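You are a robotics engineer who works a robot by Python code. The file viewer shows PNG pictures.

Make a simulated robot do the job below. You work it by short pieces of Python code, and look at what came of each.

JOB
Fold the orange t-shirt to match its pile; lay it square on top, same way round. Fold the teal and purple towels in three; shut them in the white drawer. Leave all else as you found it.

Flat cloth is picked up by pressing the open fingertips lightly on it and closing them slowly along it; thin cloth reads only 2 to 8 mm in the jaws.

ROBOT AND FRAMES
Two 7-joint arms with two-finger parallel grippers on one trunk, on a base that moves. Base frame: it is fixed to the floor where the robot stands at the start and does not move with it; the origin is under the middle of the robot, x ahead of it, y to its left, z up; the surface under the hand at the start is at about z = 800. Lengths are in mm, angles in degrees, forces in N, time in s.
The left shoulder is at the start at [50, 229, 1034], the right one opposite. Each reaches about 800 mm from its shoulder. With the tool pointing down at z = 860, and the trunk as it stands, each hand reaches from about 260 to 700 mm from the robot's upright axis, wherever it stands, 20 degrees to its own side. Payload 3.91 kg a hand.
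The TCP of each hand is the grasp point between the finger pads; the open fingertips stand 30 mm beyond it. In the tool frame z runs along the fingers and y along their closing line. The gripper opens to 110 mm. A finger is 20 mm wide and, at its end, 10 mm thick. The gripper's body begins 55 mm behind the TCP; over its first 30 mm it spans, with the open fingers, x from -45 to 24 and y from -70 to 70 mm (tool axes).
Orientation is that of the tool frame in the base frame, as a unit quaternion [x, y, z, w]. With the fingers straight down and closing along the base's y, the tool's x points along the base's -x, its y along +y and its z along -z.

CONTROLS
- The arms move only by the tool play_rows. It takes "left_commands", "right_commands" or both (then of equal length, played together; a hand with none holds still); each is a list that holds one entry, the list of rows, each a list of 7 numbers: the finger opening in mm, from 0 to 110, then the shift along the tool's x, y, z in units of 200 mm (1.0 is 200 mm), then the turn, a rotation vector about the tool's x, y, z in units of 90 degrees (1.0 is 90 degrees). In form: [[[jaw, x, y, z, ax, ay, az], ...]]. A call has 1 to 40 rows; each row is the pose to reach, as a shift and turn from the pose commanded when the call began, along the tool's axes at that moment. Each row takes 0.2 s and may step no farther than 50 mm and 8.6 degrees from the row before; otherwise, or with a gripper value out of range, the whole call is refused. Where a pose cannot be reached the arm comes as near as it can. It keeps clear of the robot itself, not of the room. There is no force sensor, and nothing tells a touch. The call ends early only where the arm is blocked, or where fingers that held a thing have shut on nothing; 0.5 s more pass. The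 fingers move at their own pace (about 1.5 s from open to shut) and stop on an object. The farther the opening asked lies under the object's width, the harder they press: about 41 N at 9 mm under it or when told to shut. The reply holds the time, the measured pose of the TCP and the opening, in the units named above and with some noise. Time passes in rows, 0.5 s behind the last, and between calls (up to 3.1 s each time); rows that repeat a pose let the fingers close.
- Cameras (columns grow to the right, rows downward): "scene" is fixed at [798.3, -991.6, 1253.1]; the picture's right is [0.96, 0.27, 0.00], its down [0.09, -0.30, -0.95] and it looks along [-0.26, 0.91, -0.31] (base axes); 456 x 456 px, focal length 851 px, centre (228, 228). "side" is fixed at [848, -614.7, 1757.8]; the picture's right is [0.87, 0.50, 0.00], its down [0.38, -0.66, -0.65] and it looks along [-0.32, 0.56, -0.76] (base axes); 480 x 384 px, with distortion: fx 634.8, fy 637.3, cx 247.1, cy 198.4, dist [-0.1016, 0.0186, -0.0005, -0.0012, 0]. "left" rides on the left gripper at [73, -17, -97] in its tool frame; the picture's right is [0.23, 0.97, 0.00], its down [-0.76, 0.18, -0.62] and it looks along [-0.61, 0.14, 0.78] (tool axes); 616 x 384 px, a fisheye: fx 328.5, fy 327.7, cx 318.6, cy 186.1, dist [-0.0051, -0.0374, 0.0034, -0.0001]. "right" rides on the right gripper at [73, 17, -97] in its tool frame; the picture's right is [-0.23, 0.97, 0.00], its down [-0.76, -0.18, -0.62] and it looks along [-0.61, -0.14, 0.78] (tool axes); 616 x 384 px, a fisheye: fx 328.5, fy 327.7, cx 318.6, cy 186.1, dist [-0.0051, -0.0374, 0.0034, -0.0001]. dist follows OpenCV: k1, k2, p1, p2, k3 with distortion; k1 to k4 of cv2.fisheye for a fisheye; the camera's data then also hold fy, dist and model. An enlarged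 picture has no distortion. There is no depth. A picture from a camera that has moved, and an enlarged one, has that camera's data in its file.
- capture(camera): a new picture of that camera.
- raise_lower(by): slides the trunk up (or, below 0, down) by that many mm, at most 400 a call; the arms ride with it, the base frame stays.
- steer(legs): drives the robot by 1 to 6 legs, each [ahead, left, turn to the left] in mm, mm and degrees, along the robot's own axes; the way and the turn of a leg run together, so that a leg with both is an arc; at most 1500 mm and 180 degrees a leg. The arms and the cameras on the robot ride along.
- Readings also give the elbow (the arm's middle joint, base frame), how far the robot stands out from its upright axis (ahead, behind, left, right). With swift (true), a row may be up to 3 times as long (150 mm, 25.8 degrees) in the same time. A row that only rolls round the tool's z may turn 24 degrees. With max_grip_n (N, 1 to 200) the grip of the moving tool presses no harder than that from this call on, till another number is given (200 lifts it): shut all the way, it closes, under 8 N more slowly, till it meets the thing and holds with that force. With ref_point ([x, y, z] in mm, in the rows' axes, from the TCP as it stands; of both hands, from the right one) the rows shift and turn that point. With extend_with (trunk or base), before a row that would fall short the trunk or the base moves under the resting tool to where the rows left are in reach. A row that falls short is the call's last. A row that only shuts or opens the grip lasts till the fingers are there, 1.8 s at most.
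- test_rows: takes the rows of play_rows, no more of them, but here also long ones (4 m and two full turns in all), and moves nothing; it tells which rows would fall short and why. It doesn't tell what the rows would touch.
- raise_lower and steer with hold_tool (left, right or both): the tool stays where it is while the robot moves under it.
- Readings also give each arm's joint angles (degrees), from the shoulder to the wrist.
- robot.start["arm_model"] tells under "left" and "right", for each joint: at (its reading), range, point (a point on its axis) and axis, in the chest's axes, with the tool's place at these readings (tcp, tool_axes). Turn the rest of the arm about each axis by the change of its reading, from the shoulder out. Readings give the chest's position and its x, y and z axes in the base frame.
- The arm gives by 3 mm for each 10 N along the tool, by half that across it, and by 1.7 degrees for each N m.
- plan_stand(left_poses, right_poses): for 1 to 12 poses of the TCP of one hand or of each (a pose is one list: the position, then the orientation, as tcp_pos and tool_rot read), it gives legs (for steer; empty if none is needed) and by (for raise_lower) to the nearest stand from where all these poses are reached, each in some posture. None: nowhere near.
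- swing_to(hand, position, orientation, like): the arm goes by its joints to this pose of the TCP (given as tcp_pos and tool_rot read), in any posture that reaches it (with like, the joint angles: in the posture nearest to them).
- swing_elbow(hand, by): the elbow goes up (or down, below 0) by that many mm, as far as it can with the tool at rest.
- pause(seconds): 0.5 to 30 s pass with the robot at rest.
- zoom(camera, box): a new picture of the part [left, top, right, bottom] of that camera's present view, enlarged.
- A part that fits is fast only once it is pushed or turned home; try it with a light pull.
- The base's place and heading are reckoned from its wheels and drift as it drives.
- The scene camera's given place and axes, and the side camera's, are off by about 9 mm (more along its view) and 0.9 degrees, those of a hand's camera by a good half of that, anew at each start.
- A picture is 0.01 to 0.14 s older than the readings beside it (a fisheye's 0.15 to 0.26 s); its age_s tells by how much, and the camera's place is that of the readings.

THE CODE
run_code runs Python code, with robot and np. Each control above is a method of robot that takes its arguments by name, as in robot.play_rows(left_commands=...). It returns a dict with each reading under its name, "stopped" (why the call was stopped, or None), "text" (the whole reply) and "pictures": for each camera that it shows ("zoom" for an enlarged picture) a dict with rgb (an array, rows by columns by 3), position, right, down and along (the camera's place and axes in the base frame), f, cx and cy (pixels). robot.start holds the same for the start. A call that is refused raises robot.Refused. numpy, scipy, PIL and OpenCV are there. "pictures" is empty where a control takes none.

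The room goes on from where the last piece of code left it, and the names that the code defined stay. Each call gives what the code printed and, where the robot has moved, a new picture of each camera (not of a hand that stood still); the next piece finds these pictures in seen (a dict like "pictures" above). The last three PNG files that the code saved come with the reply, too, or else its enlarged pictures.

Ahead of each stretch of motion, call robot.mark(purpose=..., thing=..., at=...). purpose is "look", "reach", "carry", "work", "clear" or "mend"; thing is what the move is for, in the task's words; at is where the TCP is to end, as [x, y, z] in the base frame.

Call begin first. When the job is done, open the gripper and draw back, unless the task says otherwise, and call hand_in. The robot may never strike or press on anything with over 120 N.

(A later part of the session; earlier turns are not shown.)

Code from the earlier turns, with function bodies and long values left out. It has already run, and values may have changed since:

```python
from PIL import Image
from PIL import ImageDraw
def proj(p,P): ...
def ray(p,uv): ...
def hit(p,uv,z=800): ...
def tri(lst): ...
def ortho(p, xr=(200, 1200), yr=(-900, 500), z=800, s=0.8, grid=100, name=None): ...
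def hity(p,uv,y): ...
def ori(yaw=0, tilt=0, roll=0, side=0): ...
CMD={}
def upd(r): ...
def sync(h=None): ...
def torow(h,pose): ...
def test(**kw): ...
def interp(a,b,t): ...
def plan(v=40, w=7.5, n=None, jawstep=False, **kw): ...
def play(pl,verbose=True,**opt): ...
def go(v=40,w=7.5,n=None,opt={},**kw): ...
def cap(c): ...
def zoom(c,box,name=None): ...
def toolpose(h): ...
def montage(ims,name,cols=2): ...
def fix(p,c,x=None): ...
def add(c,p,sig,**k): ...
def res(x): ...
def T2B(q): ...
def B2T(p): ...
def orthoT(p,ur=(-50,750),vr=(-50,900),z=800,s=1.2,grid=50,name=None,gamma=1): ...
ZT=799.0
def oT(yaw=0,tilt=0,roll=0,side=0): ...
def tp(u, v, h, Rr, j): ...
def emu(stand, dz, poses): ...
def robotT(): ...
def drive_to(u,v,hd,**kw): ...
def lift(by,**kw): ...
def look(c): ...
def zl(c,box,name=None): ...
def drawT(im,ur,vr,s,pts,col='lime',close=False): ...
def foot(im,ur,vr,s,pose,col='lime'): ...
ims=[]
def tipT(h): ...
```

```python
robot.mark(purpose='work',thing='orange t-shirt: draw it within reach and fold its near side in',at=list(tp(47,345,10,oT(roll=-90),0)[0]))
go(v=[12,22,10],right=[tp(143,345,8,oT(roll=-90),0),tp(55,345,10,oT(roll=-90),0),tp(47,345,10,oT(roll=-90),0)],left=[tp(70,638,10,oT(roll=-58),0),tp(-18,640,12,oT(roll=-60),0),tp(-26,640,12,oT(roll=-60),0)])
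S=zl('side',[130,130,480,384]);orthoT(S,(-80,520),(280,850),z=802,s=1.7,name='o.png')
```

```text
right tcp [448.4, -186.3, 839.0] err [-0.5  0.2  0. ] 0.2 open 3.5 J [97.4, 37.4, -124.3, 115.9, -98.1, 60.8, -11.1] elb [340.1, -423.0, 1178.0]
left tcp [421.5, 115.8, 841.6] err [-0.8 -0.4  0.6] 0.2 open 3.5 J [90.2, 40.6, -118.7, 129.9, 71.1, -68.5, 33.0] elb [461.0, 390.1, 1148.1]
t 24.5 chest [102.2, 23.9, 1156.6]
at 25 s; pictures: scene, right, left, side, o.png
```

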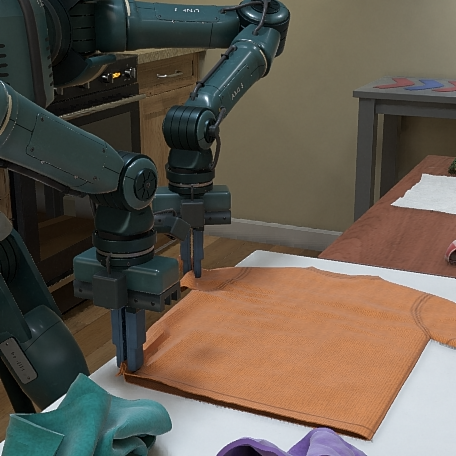

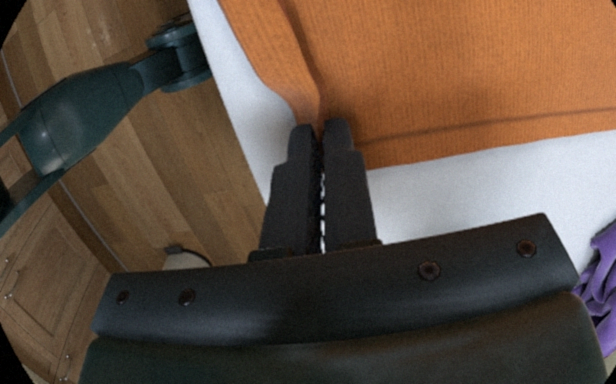

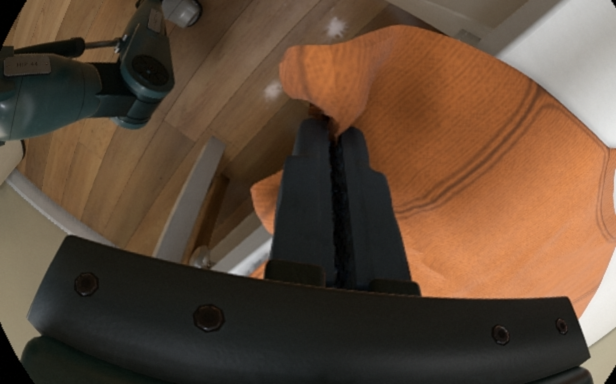

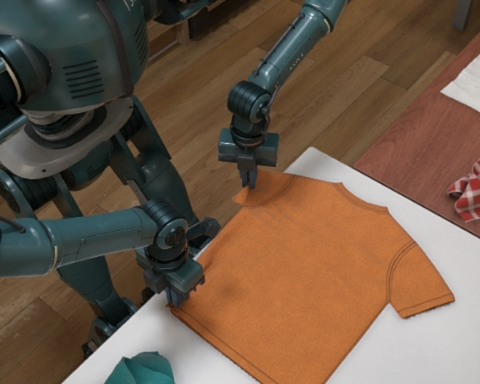

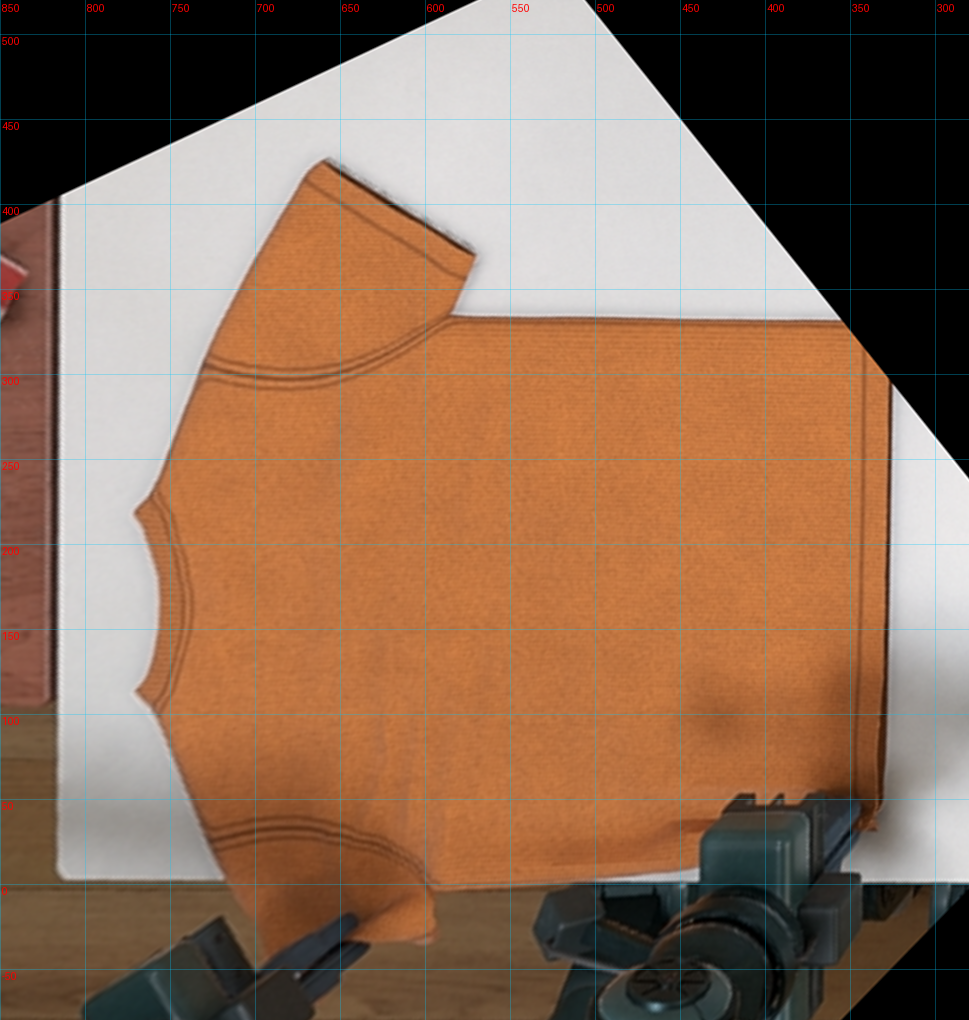

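```python
robot.mark(purpose='work',thing='orange t-shirt: fold the near side in',at=list(tp(121,345,15,oT(roll=-90,tilt=-30),0)[0]))
N=12;Rw=[];Lw=[]
for k in range(1,N+1):
    s_=k/N;s_=0.6*s_+0.4*(0.5-0.5*np.cos(np.pi*s_));th=np.pi*s_
    Rw.append(tp(84-37*np.cos(th),345,10+5*s_+26*np.sin(th),oT(roll=-90,tilt=-30*s_),0))
    Lw.append(tp(81-107*np.cos(th),640,12+5*s_+84*np.sin(th),oT(yaw=30-60*s_,roll=-90,tilt=-25*s_,side=12*np.sin(th)),0))
print(test(right=Rw,left=Lw))
go(v=48,w=8.4,right=Rw,left=Lw)
S=zl('side',[130,130,480,384],'z1.png');orthoT(S,(-30,450),(280,850),z=804,s=1.7,name='o.png');zoom('scene',[100,240,340,440],'z2.png')
```

```text
every row is in reach
right tcp [536.8, -199.9, 840.5] err [-0.   0.4  0.5] 0.2 open 3.5 J [87.0, 21.3, -115.0, 65.4, -61.4, 88.1, -52.0] elb [392.1, -351.1, 1129.0]
left tcp [643.6, 75.0, 843.6] err [-0.  -0.2  0.4] 0.3 open 3.1 J [83.2, 7.5, -109.1, 44.8, 102.7, -96.2, -83.5] elb [494.0, 215.0, 1109.0]
t 27.4 chest [102.1, 23.9, 1152.2]
at 28 s; pictures: scene, right, left, side, z1.png, o.png, z2.png
```

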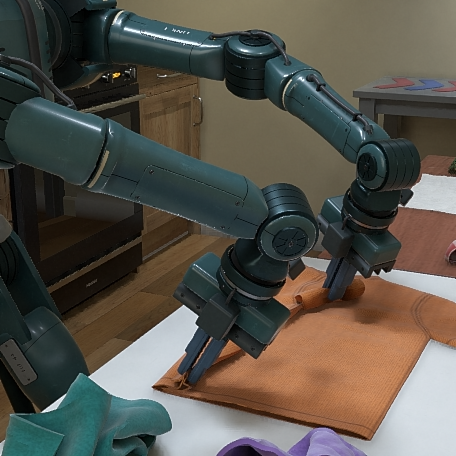

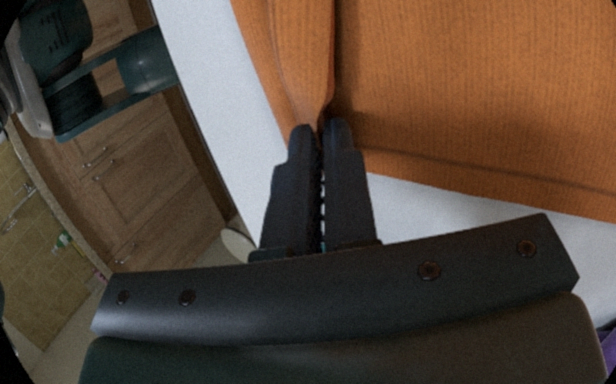

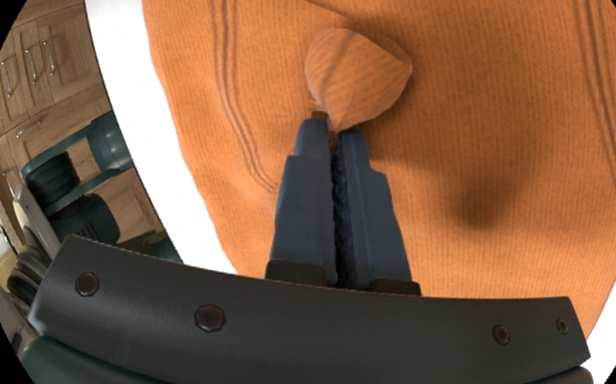

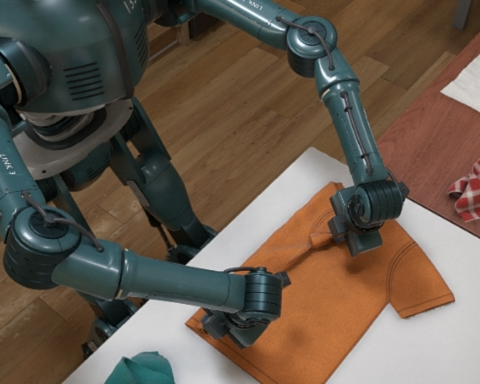

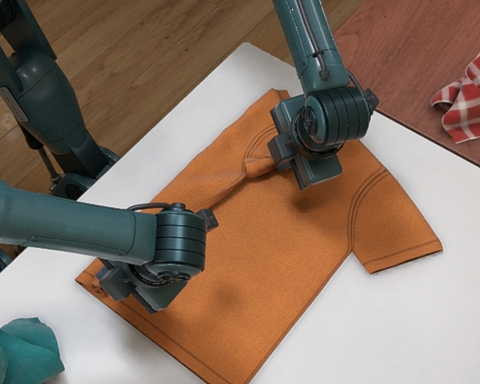

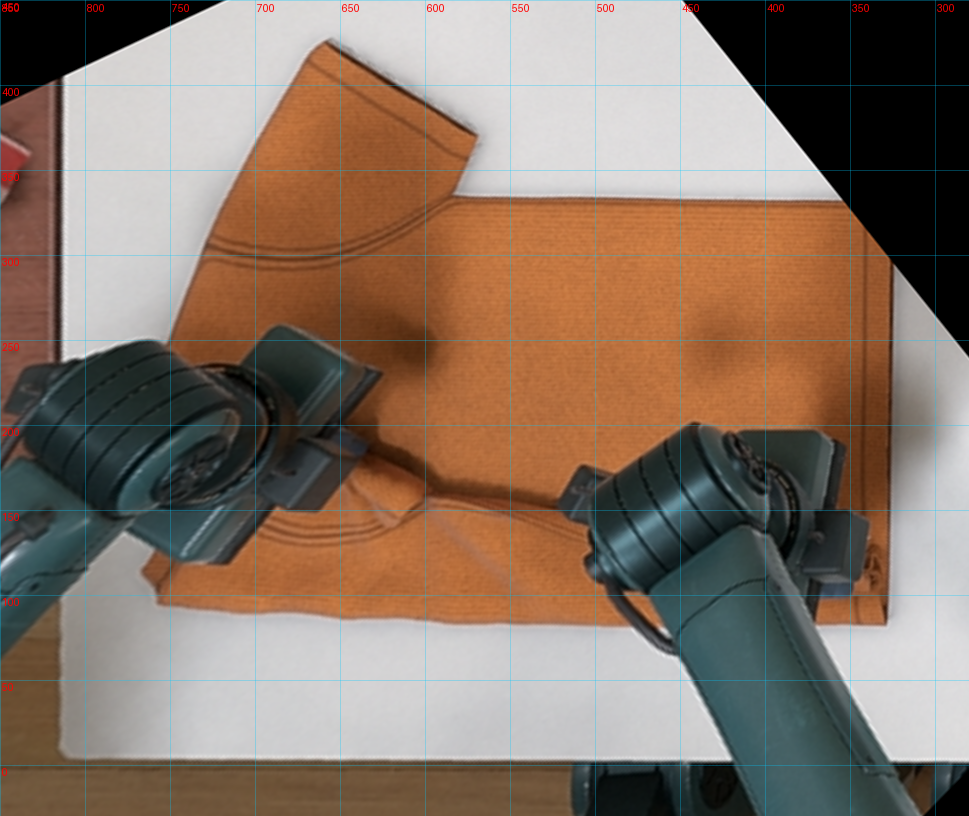

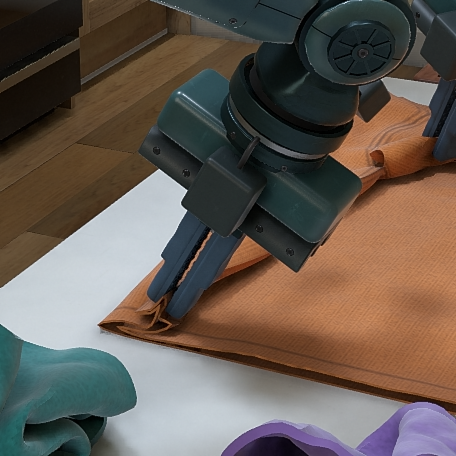

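```python
robot.mark(purpose='clear',thing='orange t-shirt, near side',at=list(tp(190,345,70,oT(roll=-90),40)[0]))
Rw=[tp(126,345,17,oT(roll=-90,tilt=-30),26),tp(160,345,22,oT(roll=-90,tilt=-22),34),tp(190,345,70,oT(roll=-90),40),None]
Lw=[tp(192,638,19,oT(yaw=-30,roll=-90,tilt=-25),26),tp(222,621,24,oT(yaw=-30,roll=-90,tilt=-15),34),tp(245,625,75,oT(roll=-120),40),None]
print(test(right=Rw[:3],left=Lw[:3]))
go(v=[10,12,25,25],right=Rw,left=Lw,n=[3,None,None,1])
S=zl('side',[130,130,480,384],'z1.png');zoom('scene',[100,240,340,440],'z2.png')
```

```text
every row is in reach
right tcp [589.7, -208.7, 899.0] err [-0.5 -0.1  0. ] 0.3 open 39.5 J [100.0, 28.4, -117.6, 84.2, -78.0, 68.7, -38.6] elb [370.0, -384.3, 1194.9]
left tcp [687.8, 59.1, 905.1] err [ 0.1 -0.5  1.1] 0.3 open 40.9 J [92.1, 19.8, -106.2, 64.9, 98.8, -76.7, -76.3] elb [496.2, 281.2, 1160.1]
t 30.0 chest [102.0, 24.4, 1154.6]
at 30 s; pictures: scene, right, left, side, z1.png, z2.png
```

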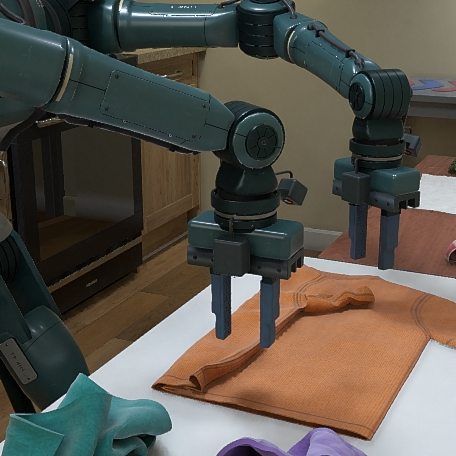

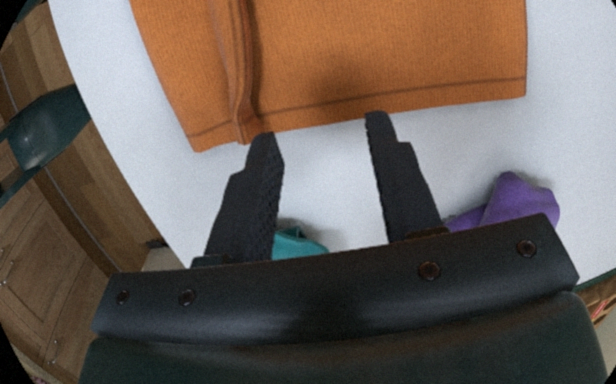

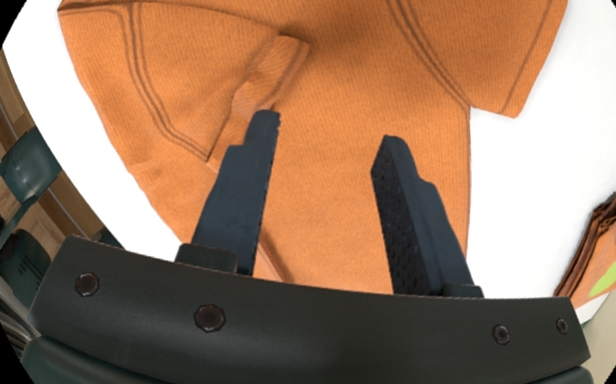

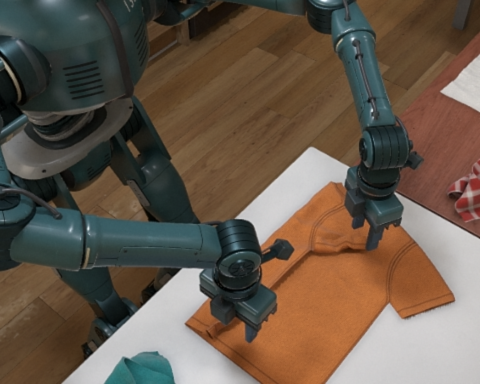

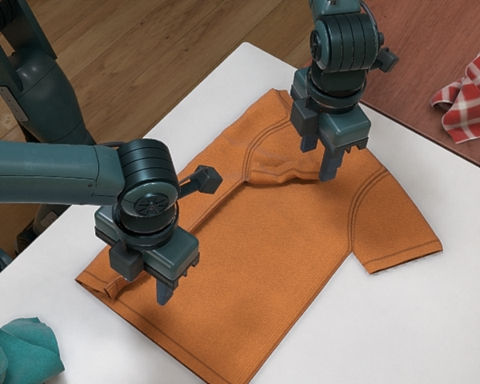

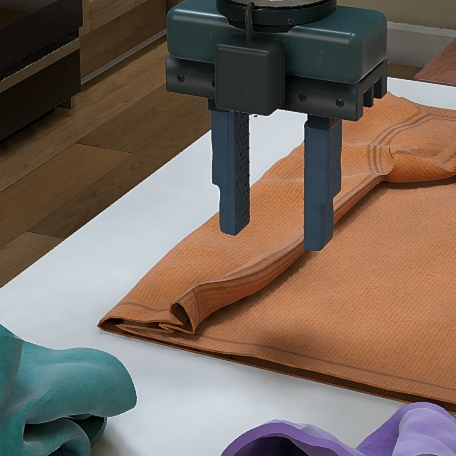

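```python
a=zl('scene',[140,340,240,410]);b=zl('scene',[280,260,400,340]);c=zl('left',[170,0,340,200]);d=zl('right',[150,0,320,170])
montage([Image.fromarray(q['rgb']) for q in(a,b,c,d)],'z1.png')
e=zl('side',[290,175,400,275],'z2.png')
L_=look('left');R_=look('right')
montage([orthoT(zl('left',[20,0,420,240]),(60,300),(520,800),z=806,s=2.2,grid=20),orthoT(zl('right',[100,0,420,200]),(60,300),(300,580),z=806,s=2.2,grid=20)],'o.png')
```

```text
at 30 s; pictures: z1.png, z2.png, o.png
```

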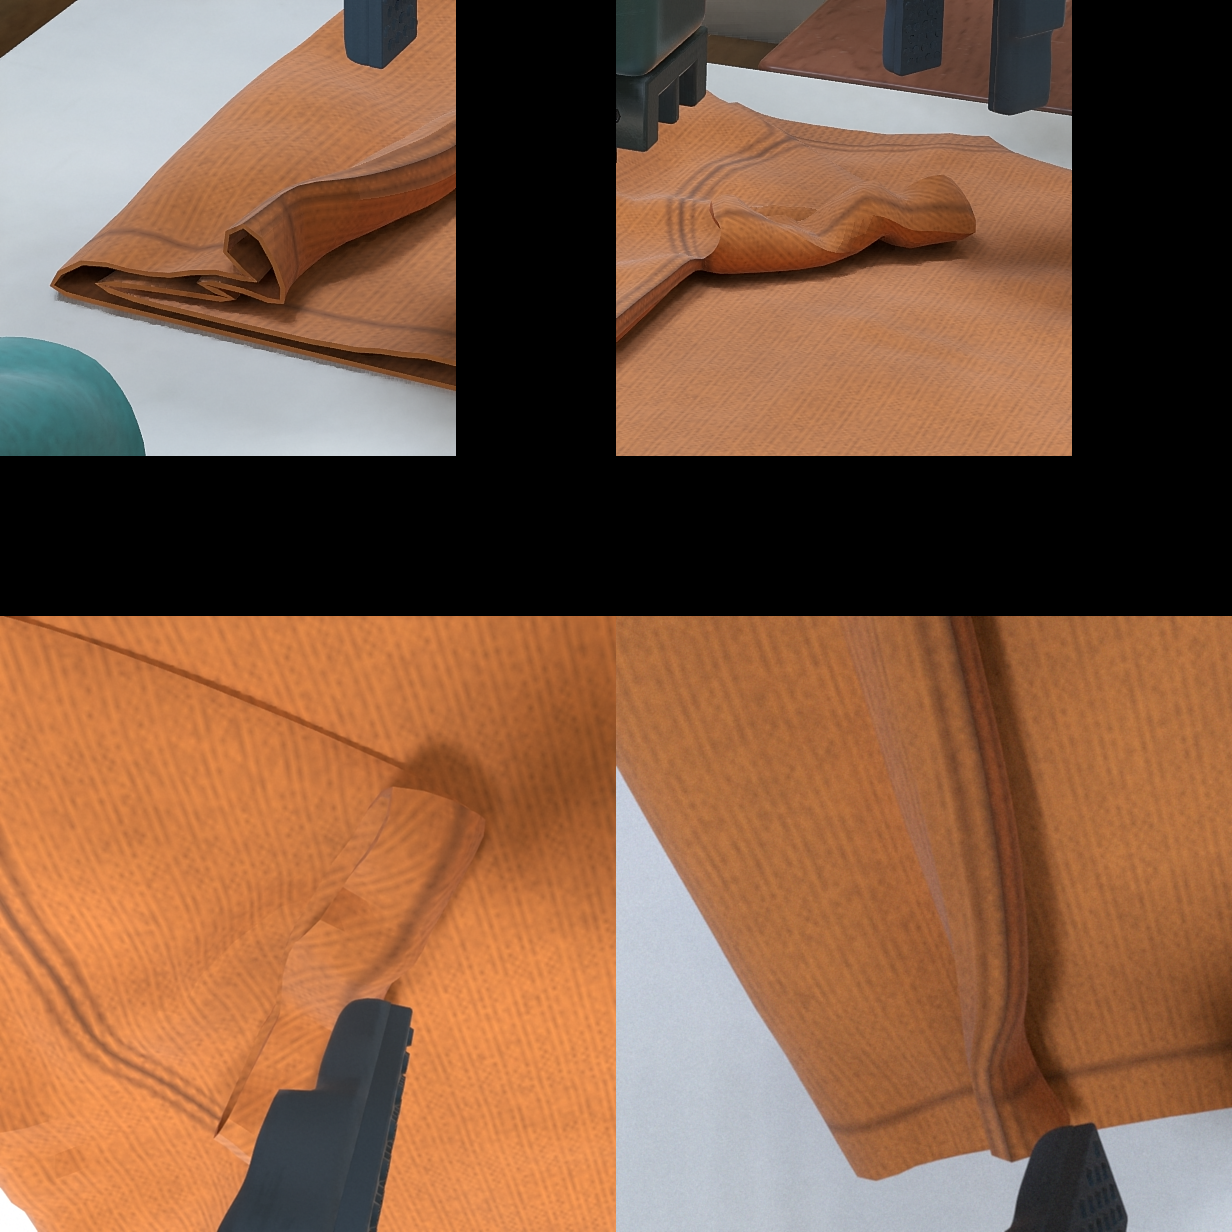

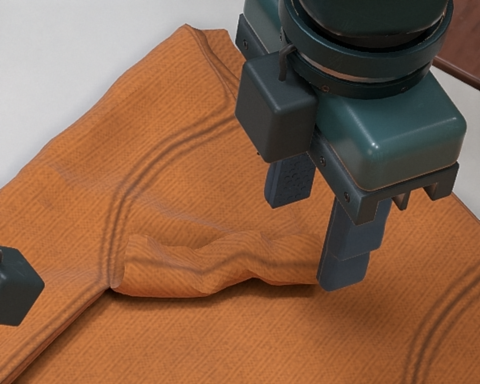

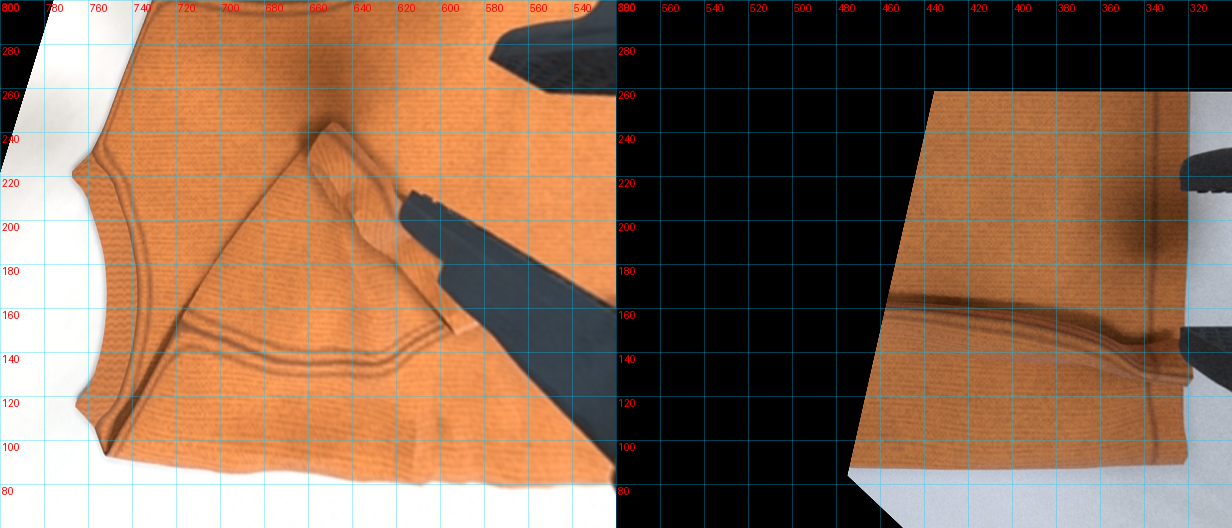

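```python
robot.mark(purpose='work',thing='orange t-shirt: smooth the near flap',at=list(tp(180,347,11,oT(roll=-90),0)[0]))
Rw=[tp(112,347,40,oT(roll=-90),0),tp(106,347,12,oT(roll=-90),0),tp(178,347,10,oT(roll=-90),0),tp(200,347,50,oT(roll=-90),40),None]
Lw=[tp(182,655,42,oT(roll=-62),44),tp(180,652,13,oT(roll=-58),44),tp(228,585,12,oT(roll=-58),44),tp(250,595,55,oT(roll=-90),40),None]
go(v=[30,12,12,20,20],w=8,right=Rw,left=Lw,n=[None,None,None,None,1])
a=zl('scene',[140,340,240,410]);b=zl('scene',[280,260,400,340]);c=zl('left',[120,0,420,240]);d=zl('right',[130,0,330,190])
montage([Image.fromarray(q['rgb']) for q in(a,b,c,d)],'z1.png')
```

```text
right tcp [599.9, -208.0, 879.2] err [-0.5  0.2  0.2] 0.3 open 39.9 J [96.7, 26.5, -117.0, 80.0, -79.0, 67.9, -40.2] elb [377.0, -376.1, 1179.9]
left tcp [687.3, 28.4, 884.1] err [-0.7 -0.8  0.1] 0.2 open 40.9 J [89.1, 14.2, -105.7, 59.4, 97.6, -75.9, -45.7] elb [497.9, 251.0, 1145.1]
t 35.1 chest [102.2, 24.3, 1155.0]
at 35 s; pictures: scene, right, left, side, z1.png
```

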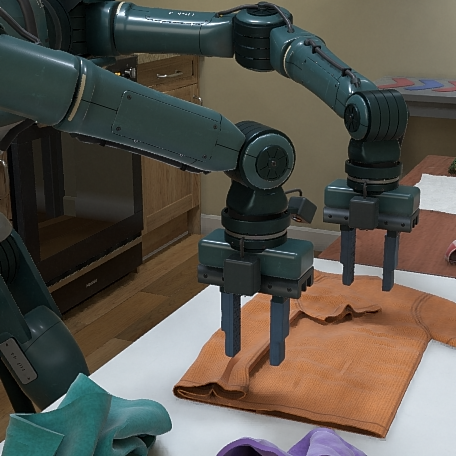

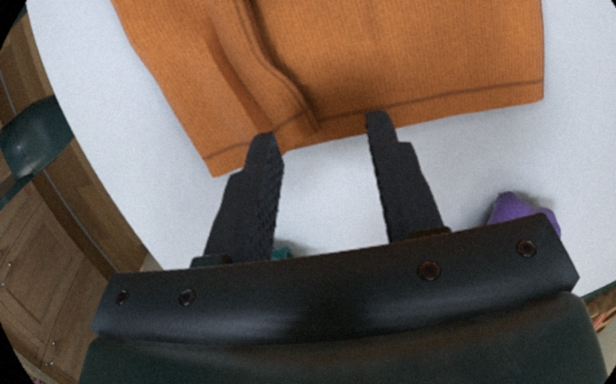

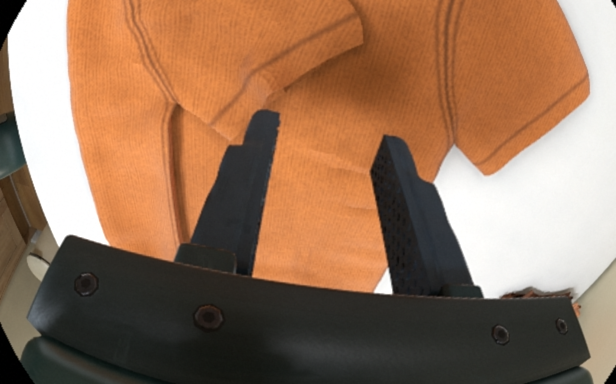

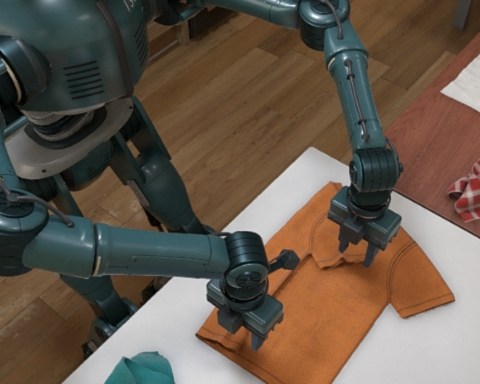

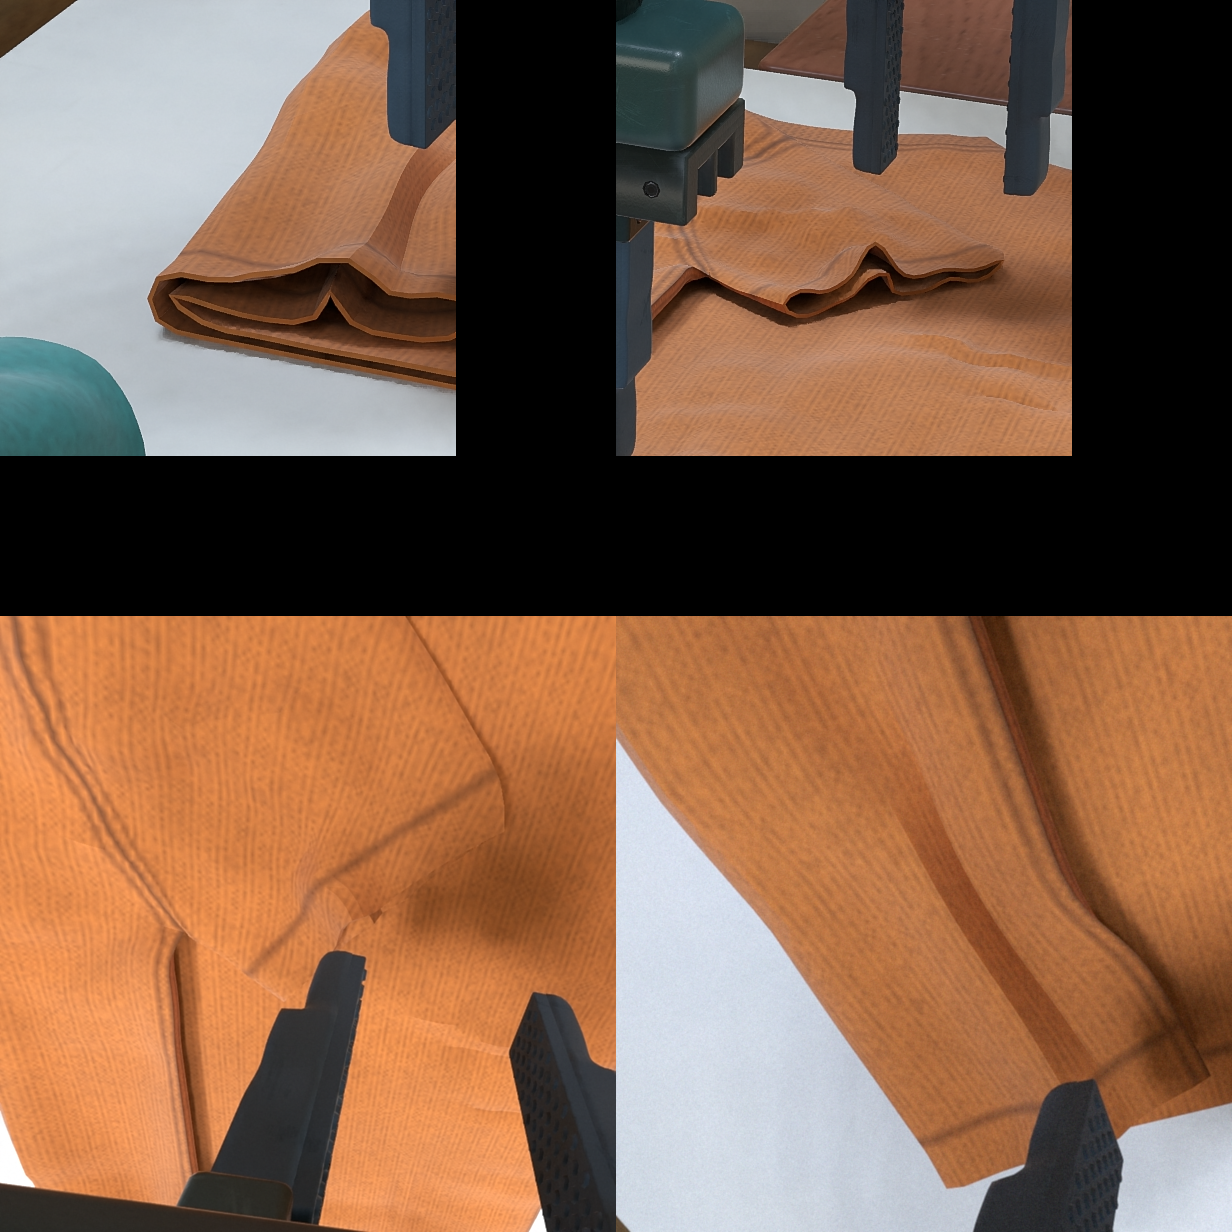

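```python
S=zl('side',[150,150,480,384]);i1=orthoT(S,(50,470),(290,800),z=804,s=1.8)
i2=orthoT(zl('scene',[150,250,456,456]),(50,470),(290,800),z=803,s=1.8)
montage([i1,i2],'o.png',cols=1)
i3=orthoT(zl('left',[20,0,616,240]),(50,470),(400,800),z=804,s=1.5);i4=orthoT(zl('right',[60,0,600,220]),(50,470),(290,690),z=804,s=1.5)
montage([i3,i4],'o2.png')
K=zl('scene',[0,150,200,400]);im=Image.fromarray(K['rgb']).resize((912,912));d=ImageDraw.Draw(im)
c=robotT()
for vv,col in((130,'cyan'),(-130,'yellow')):
  for z in(500,600,700,800):
    pts=proj(K,[T2B([c[0]+a_,c[1]+vv,z]) for a_ in(0,50,100,150,200,250)])*2
    d.line([tuple(q) for q in pts],fill=col)
    for q in pts:d.ellipse([q[0]-3,q[1]-3,q[0]+3,q[1]+3],fill=col)
    d.text(tuple(pts[-1]),f'z{z}',fill=col)
im.save('z1.png')
```

```text
at 35 s; pictures: o.png, o2.png, z1.png
```

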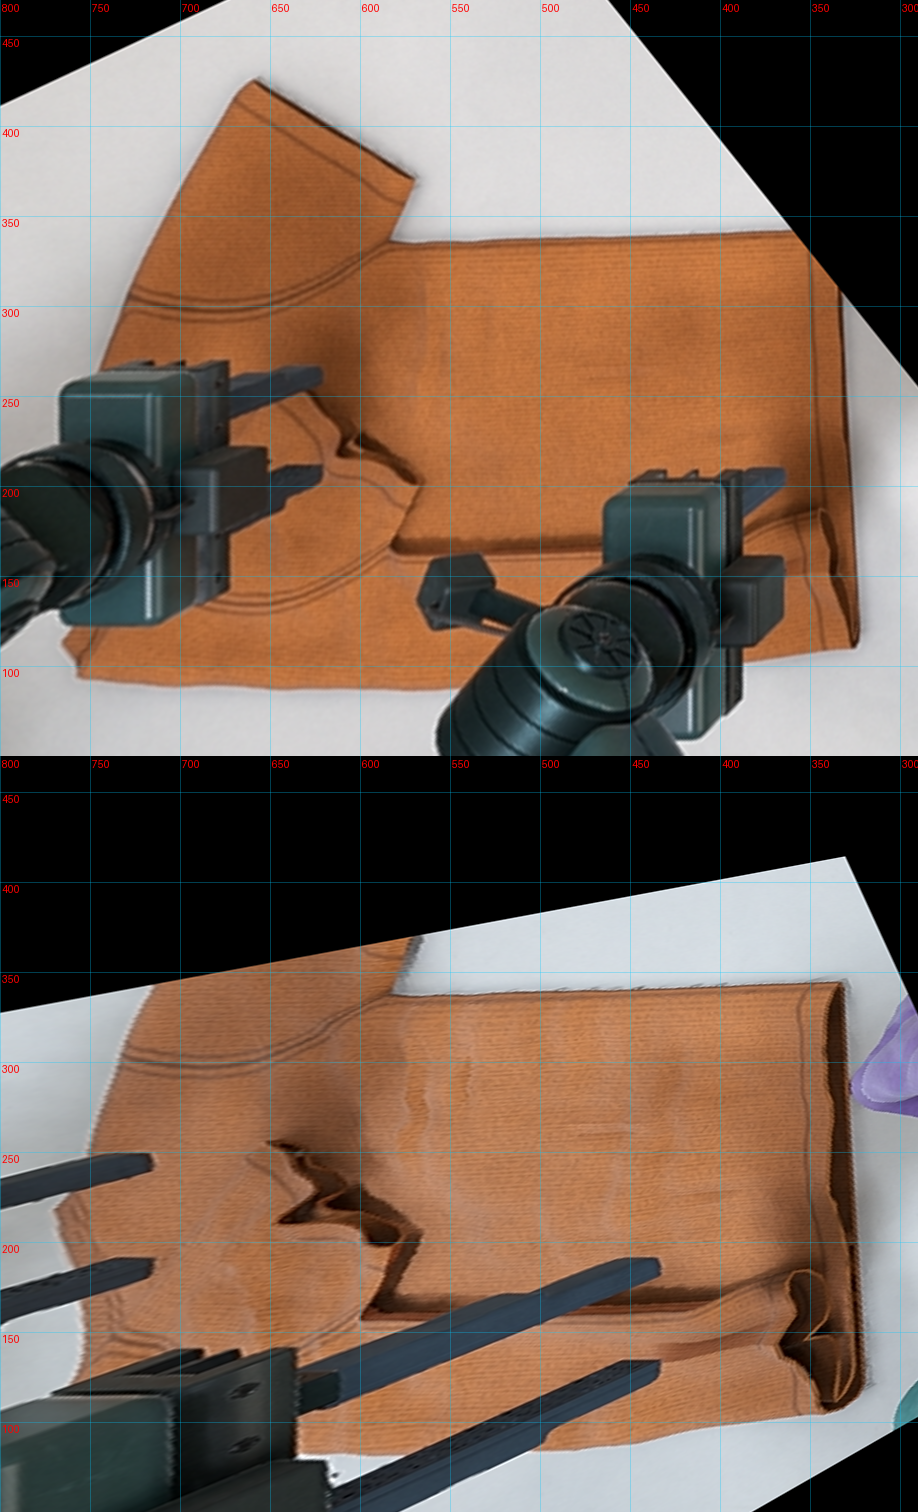

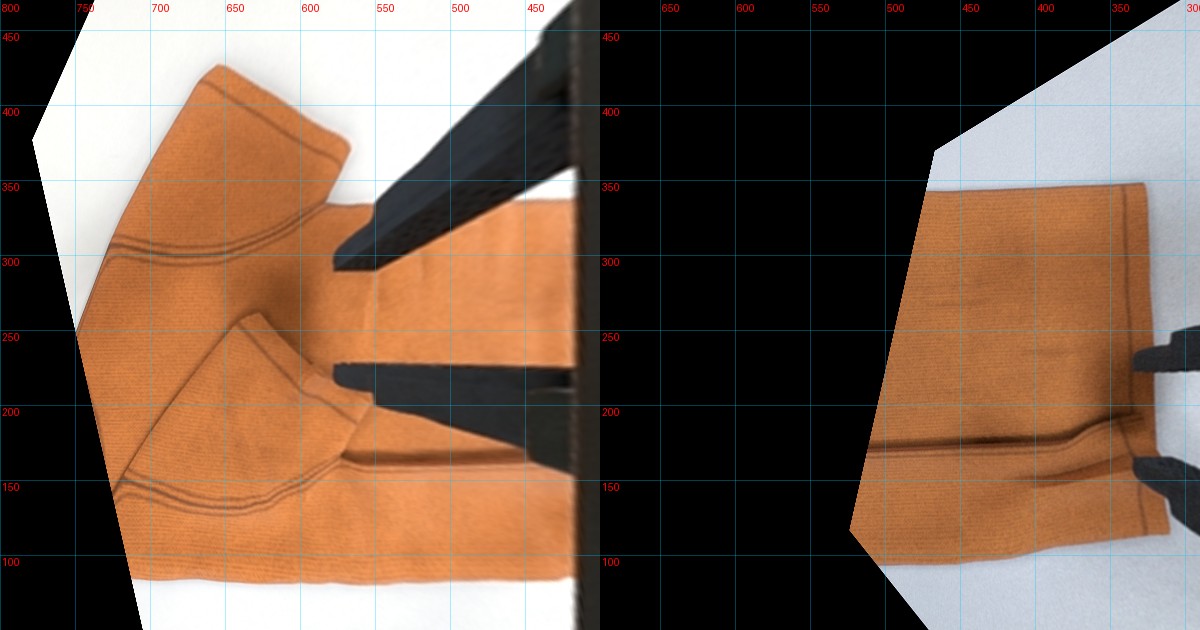

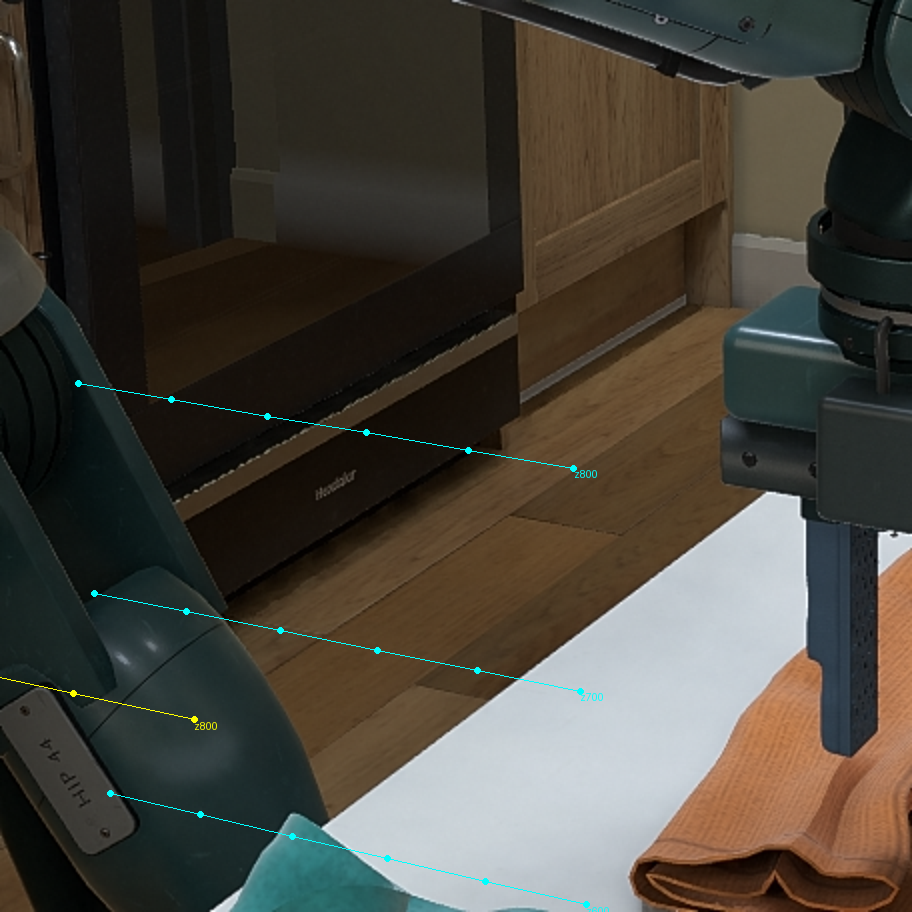

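```python
robot.mark(purpose='reach',thing='orange t-shirt, far side',at=list(tp(327,344,0,oT(roll=-90),34)[0]))
drive_to(-215,502,0)
go(v=25,right=[tp(327,344,30,oT(roll=-90),34),None],left=[tp(382,622,32,oT(roll=-122),34),None],n=[None,2])
ims=[]
for h,ur,vr in(('right',(240,420),(280,460)),('left',(290,470),(530,710))):
    p=zl(h,[200,0,480,240]);im=orthoT(p,ur,vr,z=803,s=3.4,grid=20);foot(im,ur,vr,3.4,CMD[h]);ims.append(im)
montage(ims,'o.png')
```

```text
drive None [-2.122e+02  4.993e+02 -1.000e-01] t 36.5
right tcp [726.0, -230.8, 859.2] err [ 0.6 -0.1  0.2] 0.1 open 33.9 J [93.7, 24.7, -117.0, 74.7, -79.3, 66.7, -43.1] elb [496.0, -385.9, 1165.0]
left tcp [823.5, 35.0, 861.4] err [ 0.9 -0.5  0.4] 0.2 open 34.6 J [85.0, 14.3, -103.2, 52.0, 95.3, -75.5, -84.2] elb [609.1, 233.9, 1124.0]
t 38.0 chest [215.0, 5.5, 1155.3]
at 38 s; pictures: scene, right, left, side, o.png
```

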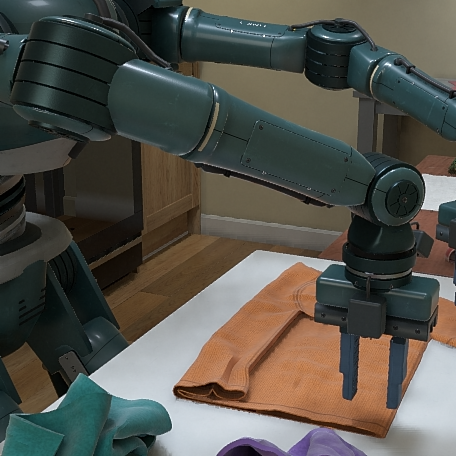

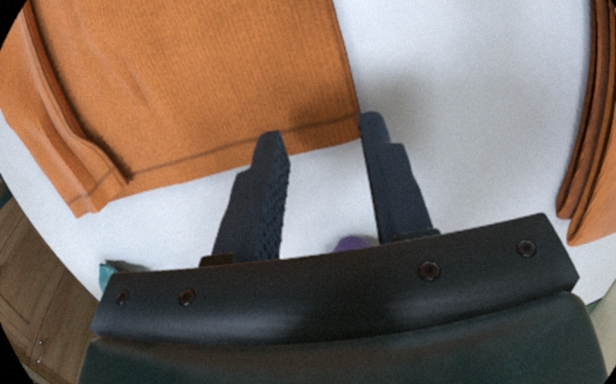

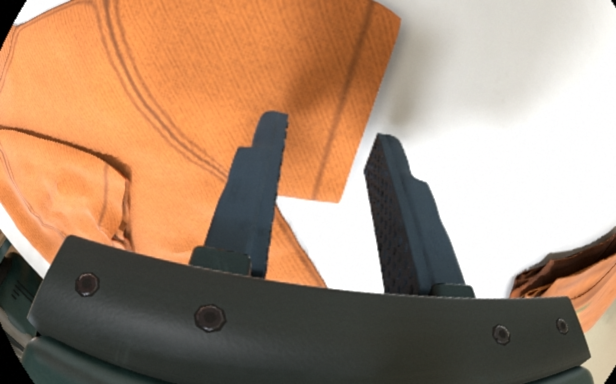

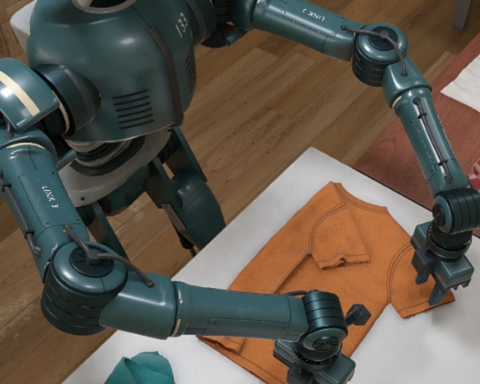

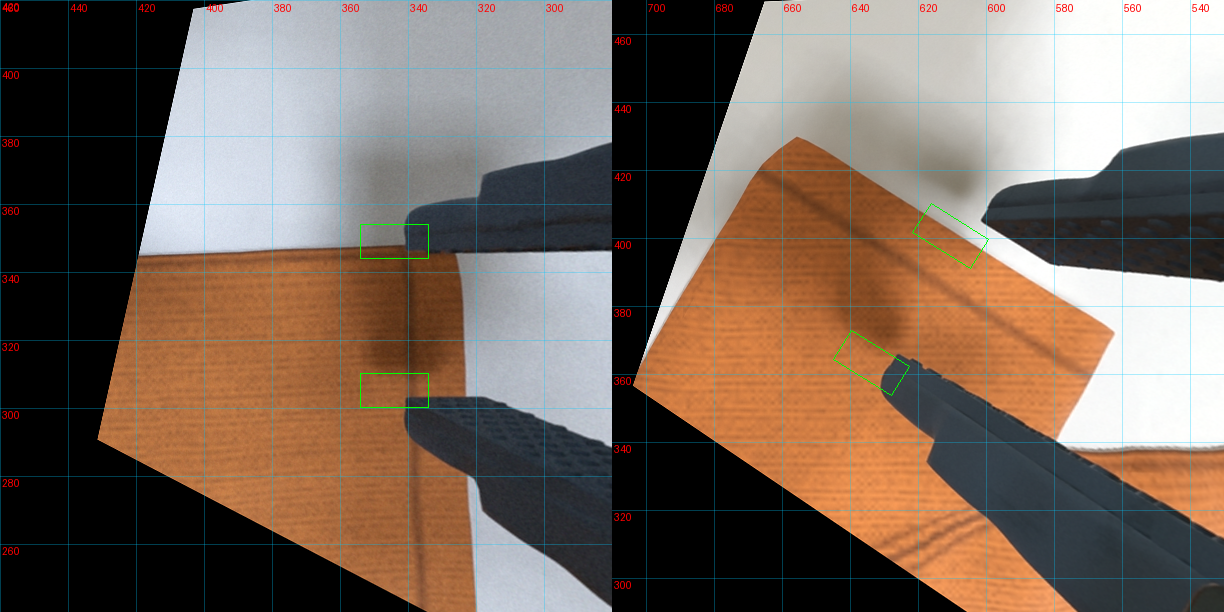

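```python
def pinch(g,press=2.0,nclose=6,v0=15,depth=2.0):
    # g: hand -> (u,v,h_expected_contact,rot,opening); lowers, finds the touch from the readings, shuts slowly
    go(v=[v0,4],**{h:[tp(a[0],a[1],a[2]+5,a[3],a[4]),tp(a[0],a[1],a[2]-depth,a[3],a[4])] for h,a in g.items()})
    hc={h:a[2]-depth for h,a in g.items()}
    for it in range(4):
        e={h:tipT(h)[2]-hc[h] for h in g};print('press',e)
        if min(e.values())>1.0:break
        for h in g:
            if e[h]<=1.0: hc[h]-=2.5
        go(v=4,**{h:[tp(a[0],a[1],hc[h],a[3],a[4])] for h,a in g.items()})
    ht={h:tipT(h)[2]-press for h in g}
    W={}
    for h,a in g.items():
        W[h]=[]
        for k in range(1,nclose+1):
            q=tp(a[0],a[1],ht[h]+0.1*(nclose/2-k),a[3],a[4]*(1-k/nclose))
            W[h].append((q[0]+a[3].apply([0.25*(k-nclose/2),0,0]),q[1],q[2]))
        W[h]+=[None]
    go(**W)
    for h in g: print(h,tipT(h))
pinch({'right':(326,342,1.7,oT(roll=-90),34),'left':(384,621,3.5,oT(roll=-122),34)})
a=zl('scene',[330,370,440,456]);b=zl('side',[400,260,480,330]);c=zl('left',[220,20,420,220]);d=zl('right',[220,20,420,220])
montage([Image.fromarray(q['rgb']) for q in(a,b,c,d)],'z1.png')
S=zl('side',[150,150,480,384]);orthoT(S,(50,470),(290,800),z=804,s=1.8,name='o.png')
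```

```text
right tcp [724.8, -232.6, 831.0] err [ 0.7 -0.1  2.3] 0.1 open 33.9 J [90.5, 23.9, -117.7, 72.6, -80.6, 64.2, -43.7] elb [498.7, -382.0, 1149.1]
left tcp [825.3, 34.1, 832.7] err [ 0.8 -0.1  2.2] 0.3 open 31.8 J [82.4, 12.1, -105.2, 47.6, 96.0, -72.5, -86.6] elb [607.0, 222.0, 1110.0]
t 39.4 chest [214.2, 5.6, 1155.9]
press {'right': np.float64(2.3), 'left': np.float64(2.2)}
right tcp [724.7, -232.4, 831.2] err [ 0.5 -0.6  2.5] 0.2 open 3.5 J [90.5, 23.9, -117.7, 72.7, -80.8, 64.3, -43.5] elb [498.7, -382.0, 1149.1]
left tcp [825.5, 34.2, 832.7] err [ 0.6 -0.5  2.3] 0.3 open 3.1 J [82.3, 12.1, -105.0, 47.6, 95.8, -72.5, -86.2] elb [607.0, 222.0, 1110.0]
t 46.9 chest [214.2, 5.6, 1155.8]
right [326.5 342.1   2.2]
left [385.1 621.1   3.7]
at 47 s; pictures: scene, right, left, side, z1.png, o.png
```

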